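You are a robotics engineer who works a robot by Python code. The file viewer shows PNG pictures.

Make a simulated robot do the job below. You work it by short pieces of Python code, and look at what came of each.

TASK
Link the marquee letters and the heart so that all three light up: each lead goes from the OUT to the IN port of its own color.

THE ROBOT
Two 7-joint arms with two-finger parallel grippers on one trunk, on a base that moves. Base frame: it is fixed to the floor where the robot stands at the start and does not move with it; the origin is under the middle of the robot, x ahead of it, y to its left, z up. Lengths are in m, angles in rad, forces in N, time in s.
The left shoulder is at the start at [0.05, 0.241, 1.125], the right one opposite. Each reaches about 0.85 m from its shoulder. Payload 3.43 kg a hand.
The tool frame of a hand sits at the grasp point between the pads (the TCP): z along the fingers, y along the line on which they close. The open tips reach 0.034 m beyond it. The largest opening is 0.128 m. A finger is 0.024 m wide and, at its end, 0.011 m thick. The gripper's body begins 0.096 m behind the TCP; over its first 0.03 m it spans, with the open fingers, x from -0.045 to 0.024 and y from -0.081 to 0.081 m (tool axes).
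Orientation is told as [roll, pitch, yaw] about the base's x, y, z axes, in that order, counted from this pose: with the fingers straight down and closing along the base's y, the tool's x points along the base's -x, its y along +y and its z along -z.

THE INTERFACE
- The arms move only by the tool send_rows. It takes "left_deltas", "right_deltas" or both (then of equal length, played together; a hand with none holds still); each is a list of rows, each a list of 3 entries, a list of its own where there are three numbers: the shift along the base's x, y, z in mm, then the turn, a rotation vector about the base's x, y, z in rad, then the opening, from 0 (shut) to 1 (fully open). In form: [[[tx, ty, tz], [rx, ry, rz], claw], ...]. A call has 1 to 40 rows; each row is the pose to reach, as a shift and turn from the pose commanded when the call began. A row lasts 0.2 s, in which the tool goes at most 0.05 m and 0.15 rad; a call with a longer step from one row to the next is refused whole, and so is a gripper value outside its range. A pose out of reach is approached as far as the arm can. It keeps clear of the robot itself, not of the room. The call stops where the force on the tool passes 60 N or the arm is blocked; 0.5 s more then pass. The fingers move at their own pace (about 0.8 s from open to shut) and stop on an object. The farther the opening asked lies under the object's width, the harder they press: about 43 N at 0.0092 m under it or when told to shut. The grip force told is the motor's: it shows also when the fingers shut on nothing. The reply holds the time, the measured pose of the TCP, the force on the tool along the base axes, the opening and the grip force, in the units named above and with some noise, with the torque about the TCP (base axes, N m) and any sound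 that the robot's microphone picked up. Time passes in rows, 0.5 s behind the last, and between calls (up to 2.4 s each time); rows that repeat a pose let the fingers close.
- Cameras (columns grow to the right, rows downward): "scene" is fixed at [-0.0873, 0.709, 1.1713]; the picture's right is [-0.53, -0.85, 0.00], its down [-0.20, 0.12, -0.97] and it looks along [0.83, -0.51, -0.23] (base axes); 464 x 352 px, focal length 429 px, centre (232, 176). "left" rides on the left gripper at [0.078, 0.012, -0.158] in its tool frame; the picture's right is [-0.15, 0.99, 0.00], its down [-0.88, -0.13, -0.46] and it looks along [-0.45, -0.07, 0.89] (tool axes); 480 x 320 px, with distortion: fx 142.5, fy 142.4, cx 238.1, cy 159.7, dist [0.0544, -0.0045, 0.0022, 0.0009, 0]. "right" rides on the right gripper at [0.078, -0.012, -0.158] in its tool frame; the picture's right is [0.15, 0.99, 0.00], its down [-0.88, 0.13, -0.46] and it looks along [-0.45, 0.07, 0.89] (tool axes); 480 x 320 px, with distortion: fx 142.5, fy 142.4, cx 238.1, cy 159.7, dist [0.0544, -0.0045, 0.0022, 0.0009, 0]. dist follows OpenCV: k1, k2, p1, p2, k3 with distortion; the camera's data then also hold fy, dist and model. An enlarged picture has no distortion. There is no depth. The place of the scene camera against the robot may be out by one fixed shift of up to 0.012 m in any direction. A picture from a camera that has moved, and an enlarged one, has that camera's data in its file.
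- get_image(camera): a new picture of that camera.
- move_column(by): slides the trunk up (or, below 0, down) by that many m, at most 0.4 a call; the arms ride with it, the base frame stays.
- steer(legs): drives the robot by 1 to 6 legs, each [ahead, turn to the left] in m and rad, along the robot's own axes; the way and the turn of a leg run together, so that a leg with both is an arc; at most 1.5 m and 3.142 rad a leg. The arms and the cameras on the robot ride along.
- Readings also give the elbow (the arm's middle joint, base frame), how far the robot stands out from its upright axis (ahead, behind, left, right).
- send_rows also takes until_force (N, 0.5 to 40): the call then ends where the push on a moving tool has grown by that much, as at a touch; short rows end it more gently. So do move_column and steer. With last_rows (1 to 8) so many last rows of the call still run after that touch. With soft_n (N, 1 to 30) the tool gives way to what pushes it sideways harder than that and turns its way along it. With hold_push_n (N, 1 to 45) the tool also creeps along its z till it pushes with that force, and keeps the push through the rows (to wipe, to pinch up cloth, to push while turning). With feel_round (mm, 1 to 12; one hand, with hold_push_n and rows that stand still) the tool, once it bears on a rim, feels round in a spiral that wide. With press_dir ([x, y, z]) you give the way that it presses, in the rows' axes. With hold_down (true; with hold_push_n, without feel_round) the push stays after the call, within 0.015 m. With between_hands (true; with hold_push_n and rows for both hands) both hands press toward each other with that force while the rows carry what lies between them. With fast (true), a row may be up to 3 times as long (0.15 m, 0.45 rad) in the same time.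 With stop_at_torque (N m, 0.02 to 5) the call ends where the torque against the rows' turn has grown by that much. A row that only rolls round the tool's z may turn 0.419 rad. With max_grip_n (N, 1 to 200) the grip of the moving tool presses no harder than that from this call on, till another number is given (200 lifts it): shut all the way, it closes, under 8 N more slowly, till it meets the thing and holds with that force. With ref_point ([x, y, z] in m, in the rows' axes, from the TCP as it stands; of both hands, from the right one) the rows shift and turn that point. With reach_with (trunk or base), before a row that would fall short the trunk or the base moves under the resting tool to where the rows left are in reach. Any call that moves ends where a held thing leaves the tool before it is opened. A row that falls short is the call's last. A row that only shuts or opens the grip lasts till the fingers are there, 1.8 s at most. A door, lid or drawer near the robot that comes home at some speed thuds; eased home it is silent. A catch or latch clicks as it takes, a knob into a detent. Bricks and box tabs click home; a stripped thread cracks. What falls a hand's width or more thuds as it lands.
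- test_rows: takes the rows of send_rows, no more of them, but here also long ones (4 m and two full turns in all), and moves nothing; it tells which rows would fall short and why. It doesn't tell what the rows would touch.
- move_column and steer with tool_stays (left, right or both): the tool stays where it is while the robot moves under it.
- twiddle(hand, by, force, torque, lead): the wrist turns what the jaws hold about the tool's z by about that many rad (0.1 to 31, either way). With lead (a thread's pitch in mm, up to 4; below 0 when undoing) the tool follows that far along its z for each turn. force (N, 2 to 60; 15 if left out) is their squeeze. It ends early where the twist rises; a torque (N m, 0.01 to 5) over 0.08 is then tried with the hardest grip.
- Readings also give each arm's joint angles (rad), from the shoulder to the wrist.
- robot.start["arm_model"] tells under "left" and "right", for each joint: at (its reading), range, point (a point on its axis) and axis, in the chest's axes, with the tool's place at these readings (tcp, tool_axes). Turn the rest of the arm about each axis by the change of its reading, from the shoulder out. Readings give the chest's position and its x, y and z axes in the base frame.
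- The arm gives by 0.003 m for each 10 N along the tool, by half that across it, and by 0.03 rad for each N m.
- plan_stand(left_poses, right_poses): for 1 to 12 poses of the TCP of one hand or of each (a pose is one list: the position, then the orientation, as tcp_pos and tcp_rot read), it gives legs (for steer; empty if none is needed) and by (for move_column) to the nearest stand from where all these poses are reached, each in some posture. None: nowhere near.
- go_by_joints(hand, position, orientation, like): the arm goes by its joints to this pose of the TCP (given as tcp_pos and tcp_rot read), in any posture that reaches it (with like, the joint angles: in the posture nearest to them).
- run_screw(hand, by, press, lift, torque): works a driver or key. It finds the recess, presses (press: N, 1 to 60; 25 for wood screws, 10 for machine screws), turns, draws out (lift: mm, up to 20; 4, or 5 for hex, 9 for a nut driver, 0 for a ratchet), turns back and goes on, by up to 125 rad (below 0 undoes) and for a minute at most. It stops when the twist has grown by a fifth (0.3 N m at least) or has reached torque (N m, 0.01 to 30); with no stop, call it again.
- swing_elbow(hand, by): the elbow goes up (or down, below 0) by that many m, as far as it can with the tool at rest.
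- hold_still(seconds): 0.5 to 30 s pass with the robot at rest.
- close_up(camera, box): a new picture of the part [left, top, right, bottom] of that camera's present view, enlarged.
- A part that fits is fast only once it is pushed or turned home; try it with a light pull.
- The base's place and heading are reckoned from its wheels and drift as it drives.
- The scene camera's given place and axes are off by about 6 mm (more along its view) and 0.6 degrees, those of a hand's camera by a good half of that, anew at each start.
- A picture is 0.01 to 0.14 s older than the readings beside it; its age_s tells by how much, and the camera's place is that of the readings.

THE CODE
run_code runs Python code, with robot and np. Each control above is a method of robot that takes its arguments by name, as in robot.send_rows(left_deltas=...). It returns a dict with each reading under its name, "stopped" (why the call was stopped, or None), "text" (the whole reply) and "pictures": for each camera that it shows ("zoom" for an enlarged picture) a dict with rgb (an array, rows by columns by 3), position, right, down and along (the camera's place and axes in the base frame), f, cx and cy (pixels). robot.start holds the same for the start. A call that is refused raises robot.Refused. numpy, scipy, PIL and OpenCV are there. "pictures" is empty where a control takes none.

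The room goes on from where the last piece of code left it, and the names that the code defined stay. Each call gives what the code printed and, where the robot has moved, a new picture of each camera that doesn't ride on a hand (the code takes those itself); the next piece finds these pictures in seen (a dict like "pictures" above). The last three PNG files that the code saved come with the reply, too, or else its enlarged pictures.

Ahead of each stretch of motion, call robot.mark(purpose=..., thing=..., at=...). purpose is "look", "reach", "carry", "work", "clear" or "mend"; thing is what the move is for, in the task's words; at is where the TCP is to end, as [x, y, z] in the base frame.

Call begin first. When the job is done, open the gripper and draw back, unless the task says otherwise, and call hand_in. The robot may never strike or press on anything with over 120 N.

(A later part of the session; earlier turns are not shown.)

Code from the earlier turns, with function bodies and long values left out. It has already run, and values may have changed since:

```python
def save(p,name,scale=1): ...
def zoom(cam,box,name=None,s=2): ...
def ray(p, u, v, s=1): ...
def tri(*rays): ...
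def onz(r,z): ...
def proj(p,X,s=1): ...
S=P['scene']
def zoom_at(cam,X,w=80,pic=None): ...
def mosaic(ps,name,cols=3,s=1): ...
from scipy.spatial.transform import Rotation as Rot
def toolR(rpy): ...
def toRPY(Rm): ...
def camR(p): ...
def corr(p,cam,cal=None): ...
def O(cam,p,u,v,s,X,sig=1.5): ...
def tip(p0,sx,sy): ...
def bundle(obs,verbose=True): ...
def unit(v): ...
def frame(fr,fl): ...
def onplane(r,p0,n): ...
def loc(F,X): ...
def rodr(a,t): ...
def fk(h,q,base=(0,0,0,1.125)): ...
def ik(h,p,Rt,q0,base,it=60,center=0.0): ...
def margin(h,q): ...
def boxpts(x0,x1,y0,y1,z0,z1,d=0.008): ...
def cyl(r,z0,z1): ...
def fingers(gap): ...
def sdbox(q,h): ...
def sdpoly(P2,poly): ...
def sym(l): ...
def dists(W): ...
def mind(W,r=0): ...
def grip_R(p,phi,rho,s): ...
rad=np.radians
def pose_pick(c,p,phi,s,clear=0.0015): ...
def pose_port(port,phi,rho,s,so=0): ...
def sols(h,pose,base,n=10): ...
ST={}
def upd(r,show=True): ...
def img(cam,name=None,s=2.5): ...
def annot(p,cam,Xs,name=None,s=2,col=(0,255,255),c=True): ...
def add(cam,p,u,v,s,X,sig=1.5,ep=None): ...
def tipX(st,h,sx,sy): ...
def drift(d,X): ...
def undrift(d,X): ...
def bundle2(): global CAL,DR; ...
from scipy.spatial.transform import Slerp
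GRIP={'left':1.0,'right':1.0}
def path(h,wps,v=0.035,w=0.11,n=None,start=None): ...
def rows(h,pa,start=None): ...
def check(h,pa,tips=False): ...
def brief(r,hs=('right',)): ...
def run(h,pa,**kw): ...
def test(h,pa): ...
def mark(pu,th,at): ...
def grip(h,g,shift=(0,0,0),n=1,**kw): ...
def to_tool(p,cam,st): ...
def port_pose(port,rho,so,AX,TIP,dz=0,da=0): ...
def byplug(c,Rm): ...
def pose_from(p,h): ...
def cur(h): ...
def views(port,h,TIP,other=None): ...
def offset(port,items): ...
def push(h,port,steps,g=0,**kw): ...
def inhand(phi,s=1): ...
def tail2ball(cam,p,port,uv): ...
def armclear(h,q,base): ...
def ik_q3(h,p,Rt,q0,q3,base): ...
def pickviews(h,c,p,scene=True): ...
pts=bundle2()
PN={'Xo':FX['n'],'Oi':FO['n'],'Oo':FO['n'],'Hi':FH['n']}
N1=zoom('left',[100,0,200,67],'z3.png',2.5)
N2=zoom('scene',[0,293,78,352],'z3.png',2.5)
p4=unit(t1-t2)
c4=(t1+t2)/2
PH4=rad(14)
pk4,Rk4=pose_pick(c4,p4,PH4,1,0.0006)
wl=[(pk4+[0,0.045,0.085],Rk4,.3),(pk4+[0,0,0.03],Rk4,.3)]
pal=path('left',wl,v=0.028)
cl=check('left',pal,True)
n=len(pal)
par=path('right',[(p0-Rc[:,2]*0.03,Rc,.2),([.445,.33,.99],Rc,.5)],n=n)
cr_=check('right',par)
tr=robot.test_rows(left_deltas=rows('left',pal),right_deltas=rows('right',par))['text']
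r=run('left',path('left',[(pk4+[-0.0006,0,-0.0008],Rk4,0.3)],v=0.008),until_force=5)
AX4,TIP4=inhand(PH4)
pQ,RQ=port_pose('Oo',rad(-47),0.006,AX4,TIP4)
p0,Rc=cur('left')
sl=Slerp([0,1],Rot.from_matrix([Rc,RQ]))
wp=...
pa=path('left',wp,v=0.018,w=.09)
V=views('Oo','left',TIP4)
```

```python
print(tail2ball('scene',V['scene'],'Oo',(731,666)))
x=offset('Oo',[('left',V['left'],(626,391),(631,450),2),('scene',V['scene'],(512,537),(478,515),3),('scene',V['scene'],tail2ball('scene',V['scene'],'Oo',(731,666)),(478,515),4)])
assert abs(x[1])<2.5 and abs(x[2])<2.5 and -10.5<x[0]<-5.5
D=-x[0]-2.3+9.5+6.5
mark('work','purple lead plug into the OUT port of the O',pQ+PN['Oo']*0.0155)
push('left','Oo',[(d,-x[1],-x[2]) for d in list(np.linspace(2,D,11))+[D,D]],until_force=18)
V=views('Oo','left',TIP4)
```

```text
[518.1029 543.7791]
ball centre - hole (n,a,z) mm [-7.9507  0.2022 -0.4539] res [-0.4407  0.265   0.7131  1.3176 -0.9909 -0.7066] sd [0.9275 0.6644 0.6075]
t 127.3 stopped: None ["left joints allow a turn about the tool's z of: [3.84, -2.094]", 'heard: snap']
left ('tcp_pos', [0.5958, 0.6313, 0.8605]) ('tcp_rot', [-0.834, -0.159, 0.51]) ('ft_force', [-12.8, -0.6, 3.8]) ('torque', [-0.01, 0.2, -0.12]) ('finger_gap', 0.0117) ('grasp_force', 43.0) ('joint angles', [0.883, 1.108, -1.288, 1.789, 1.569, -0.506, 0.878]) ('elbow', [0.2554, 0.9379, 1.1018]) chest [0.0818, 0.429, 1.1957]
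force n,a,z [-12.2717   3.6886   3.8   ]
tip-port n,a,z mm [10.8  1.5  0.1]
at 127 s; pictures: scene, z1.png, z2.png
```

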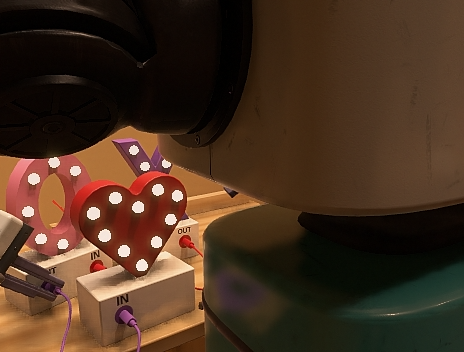

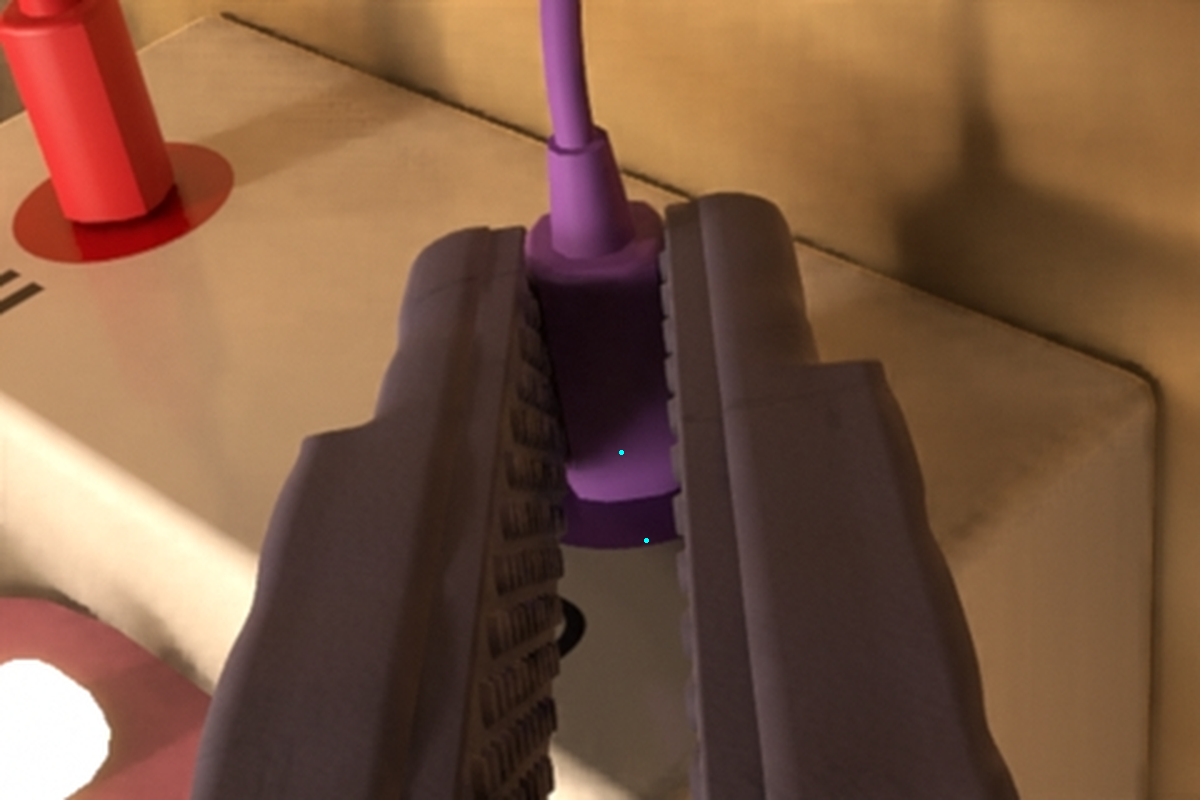

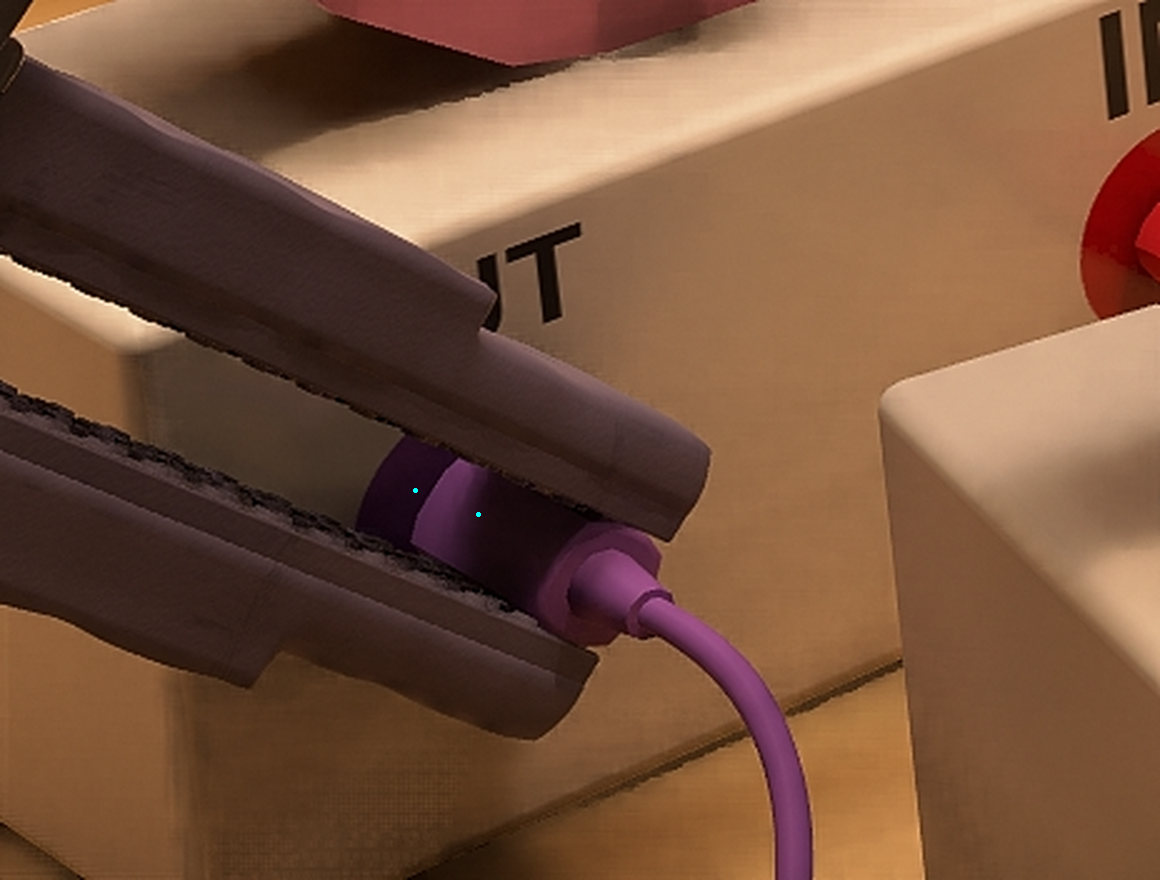

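```python
mark('work','light pull on the purple plug in the O',cur('left')[0])
r=push('left','Oo',[(-4.5,0,0),(-8.8,0,0.3),(-8.8,0,0.3),(-8.8,0,0.3)])
fn=np.array(r['left_ft_force'])@PN['Oo']
assert fn>1.0
mark('clear','purple plug in the O',[.52,.79,1.0])
grip('left',0.19,(1.1,0.3,0.3),2)
assert ST['left_finger_gap']>0.02
p0,Rc=cur('left')
pa=path('left',[(p0-Rc[:,2]*0.03,Rc,.2),([.52,.79,1.0],Rc,.6)],v=0.028);c=check('left',pa)
tr=robot.test_rows(left_deltas=rows('left',pa))['text'];print(tr);assert tr.startswith('every') and min(c)[0]>0.008
run('left',pa)
zoom('scene',[0,130,290,350],'z1.png',2.5);img('left','z2.png',2.5)
mosaic([zoom_at('scene',pts[k],78,S) for k in('Xo','Oi','Oo','Hi')]+[zoom_at('left',pts['Oo'],80),zoom_at('right',pts['Hi'],80)],'z3.png',3,1.2)
```

```text
t 128.2 stopped: None ["left joints allow a turn about the tool's z of: [3.84, -2.094]"]
left ('tcp_pos', [0.5954, 0.6309, 0.8602]) ('tcp_rot', [-0.834, -0.172, 0.521]) ('ft_force', [1.9, 0.6, -1.2]) ('torque', [0.02, -0.01, 0.0]) ('finger_gap', 0.0117) ('grasp_force', 42.9) ('joint angles', [0.876, 1.119, -1.292, 1.81, 1.52, -0.483, 0.923]) ('elbow', [0.2555, 0.941, 1.1011]) chest [0.0825, 0.4296, 1.1963]
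force n,a,z [ 1.9914 -0.0656 -1.2   ]
t 129.0 stopped: None ["left joints allow a turn about the tool's z of: [3.84, -2.094]"]
left ('tcp_pos', [0.5965, 0.6302, 0.8601]) ('tcp_rot', [-0.839, -0.171, 0.519]) ('ft_force', [0.8, -1.0, 0.1]) ('torque', [-0.02, -0.02, -0.02]) ('finger_gap', 0.0245) ('grasp_force', 0.0) ('joint angles', [0.876, 1.117, -1.292, 1.808, 1.52, -0.483, 0.922]) ('elbow', [0.2555, 0.941, 1.1011]) chest [0.082, 0.4295, 1.1964]
left rows 11 min clearance (0.0171, 'Ob') at row 0 end (0.1597, 'Os')
every row is in reach
t 132.0 stopped: None ["left joints allow a turn about the tool's z of: [3.316, -2.967]"]
left ('tcp_pos', [0.5201, 0.7883, 1.0006]) ('tcp_rot', [-0.839, -0.166, 0.526]) ('ft_force', [-0.1, 0.2, -0.1]) ('torque', [0.02, 0.01, 0.0]) ('finger_gap', 0.0776) ('grasp_force', 0.0) ('joint angles', [0.908, 1.702, -1.101, 1.93, 2.299, -0.766, 0.323]) ('elbow', [0.1186, 0.9812, 1.219]) chest [0.082, 0.4295, 1.1964]
at 132 s; pictures: scene, z1.png, z2.png, z3.png
```

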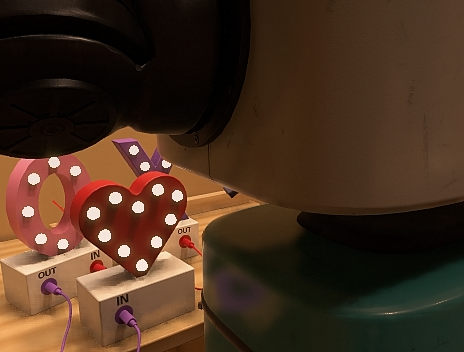

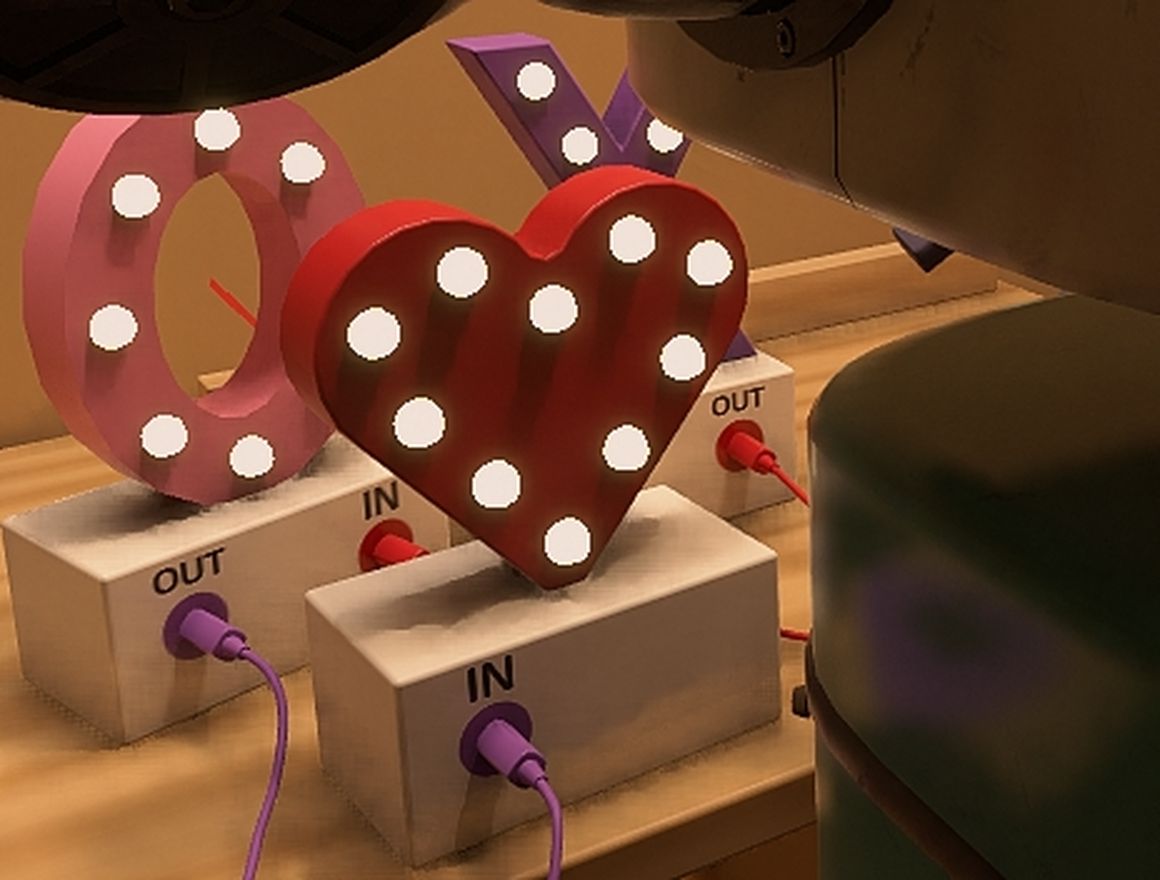

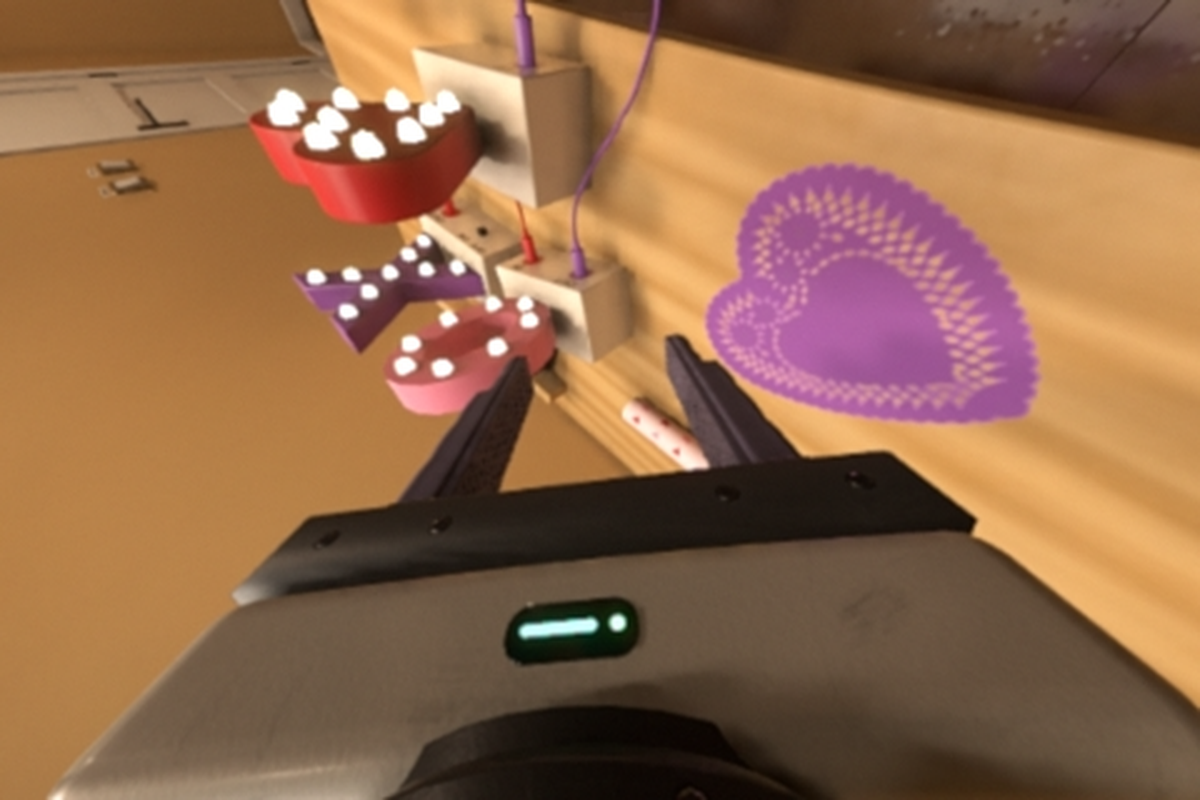

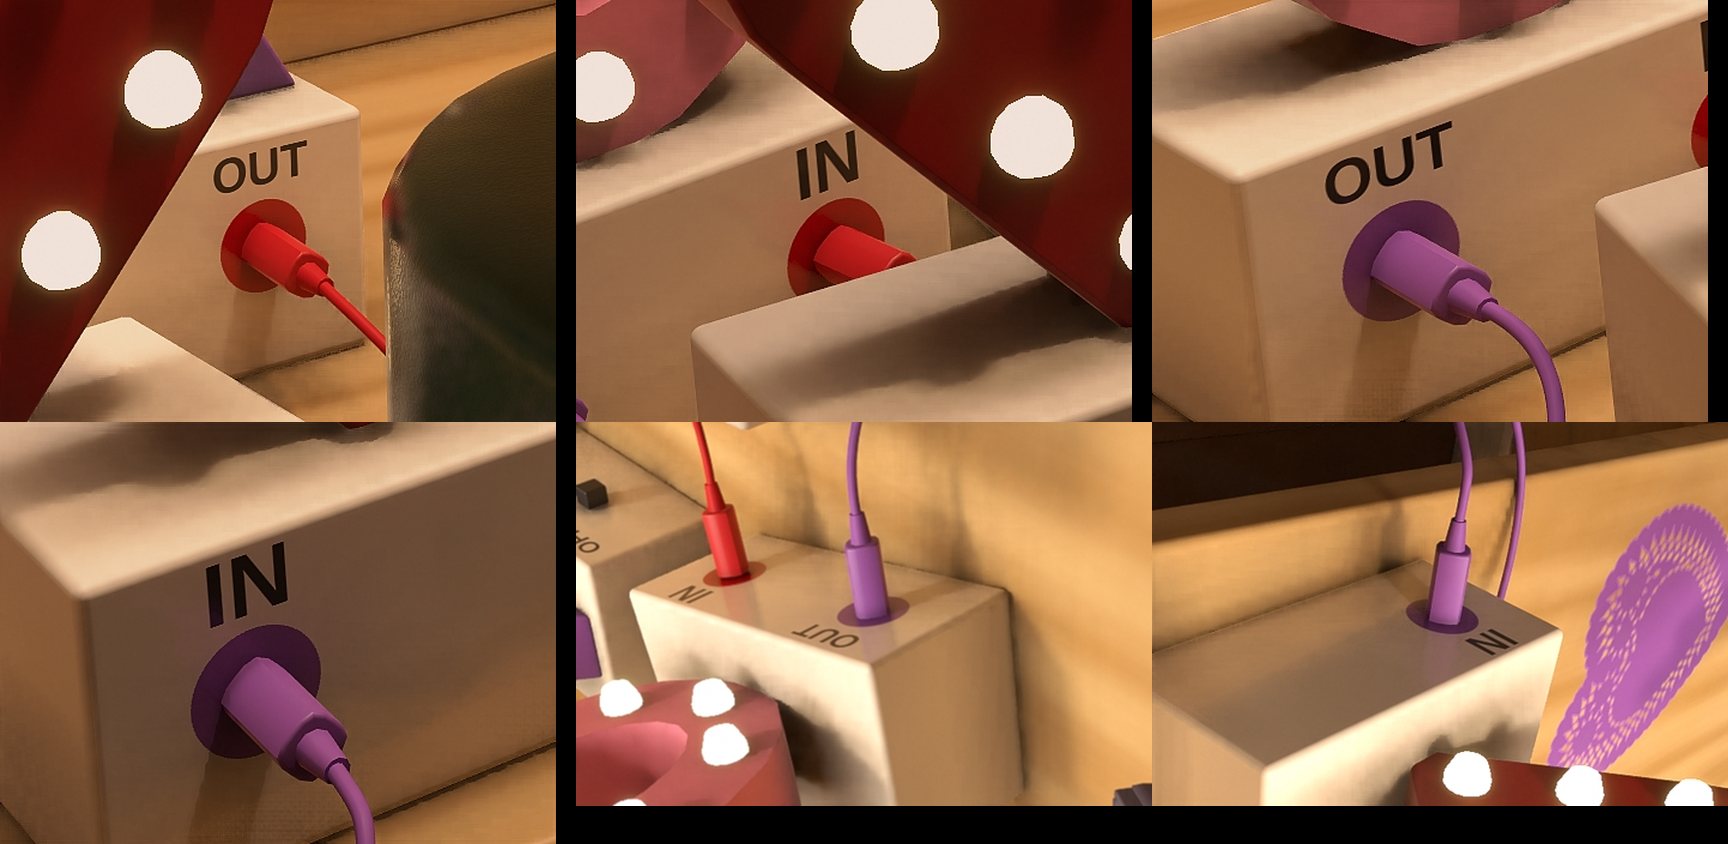

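Request:
hand_in()

```text
Handed in.
```

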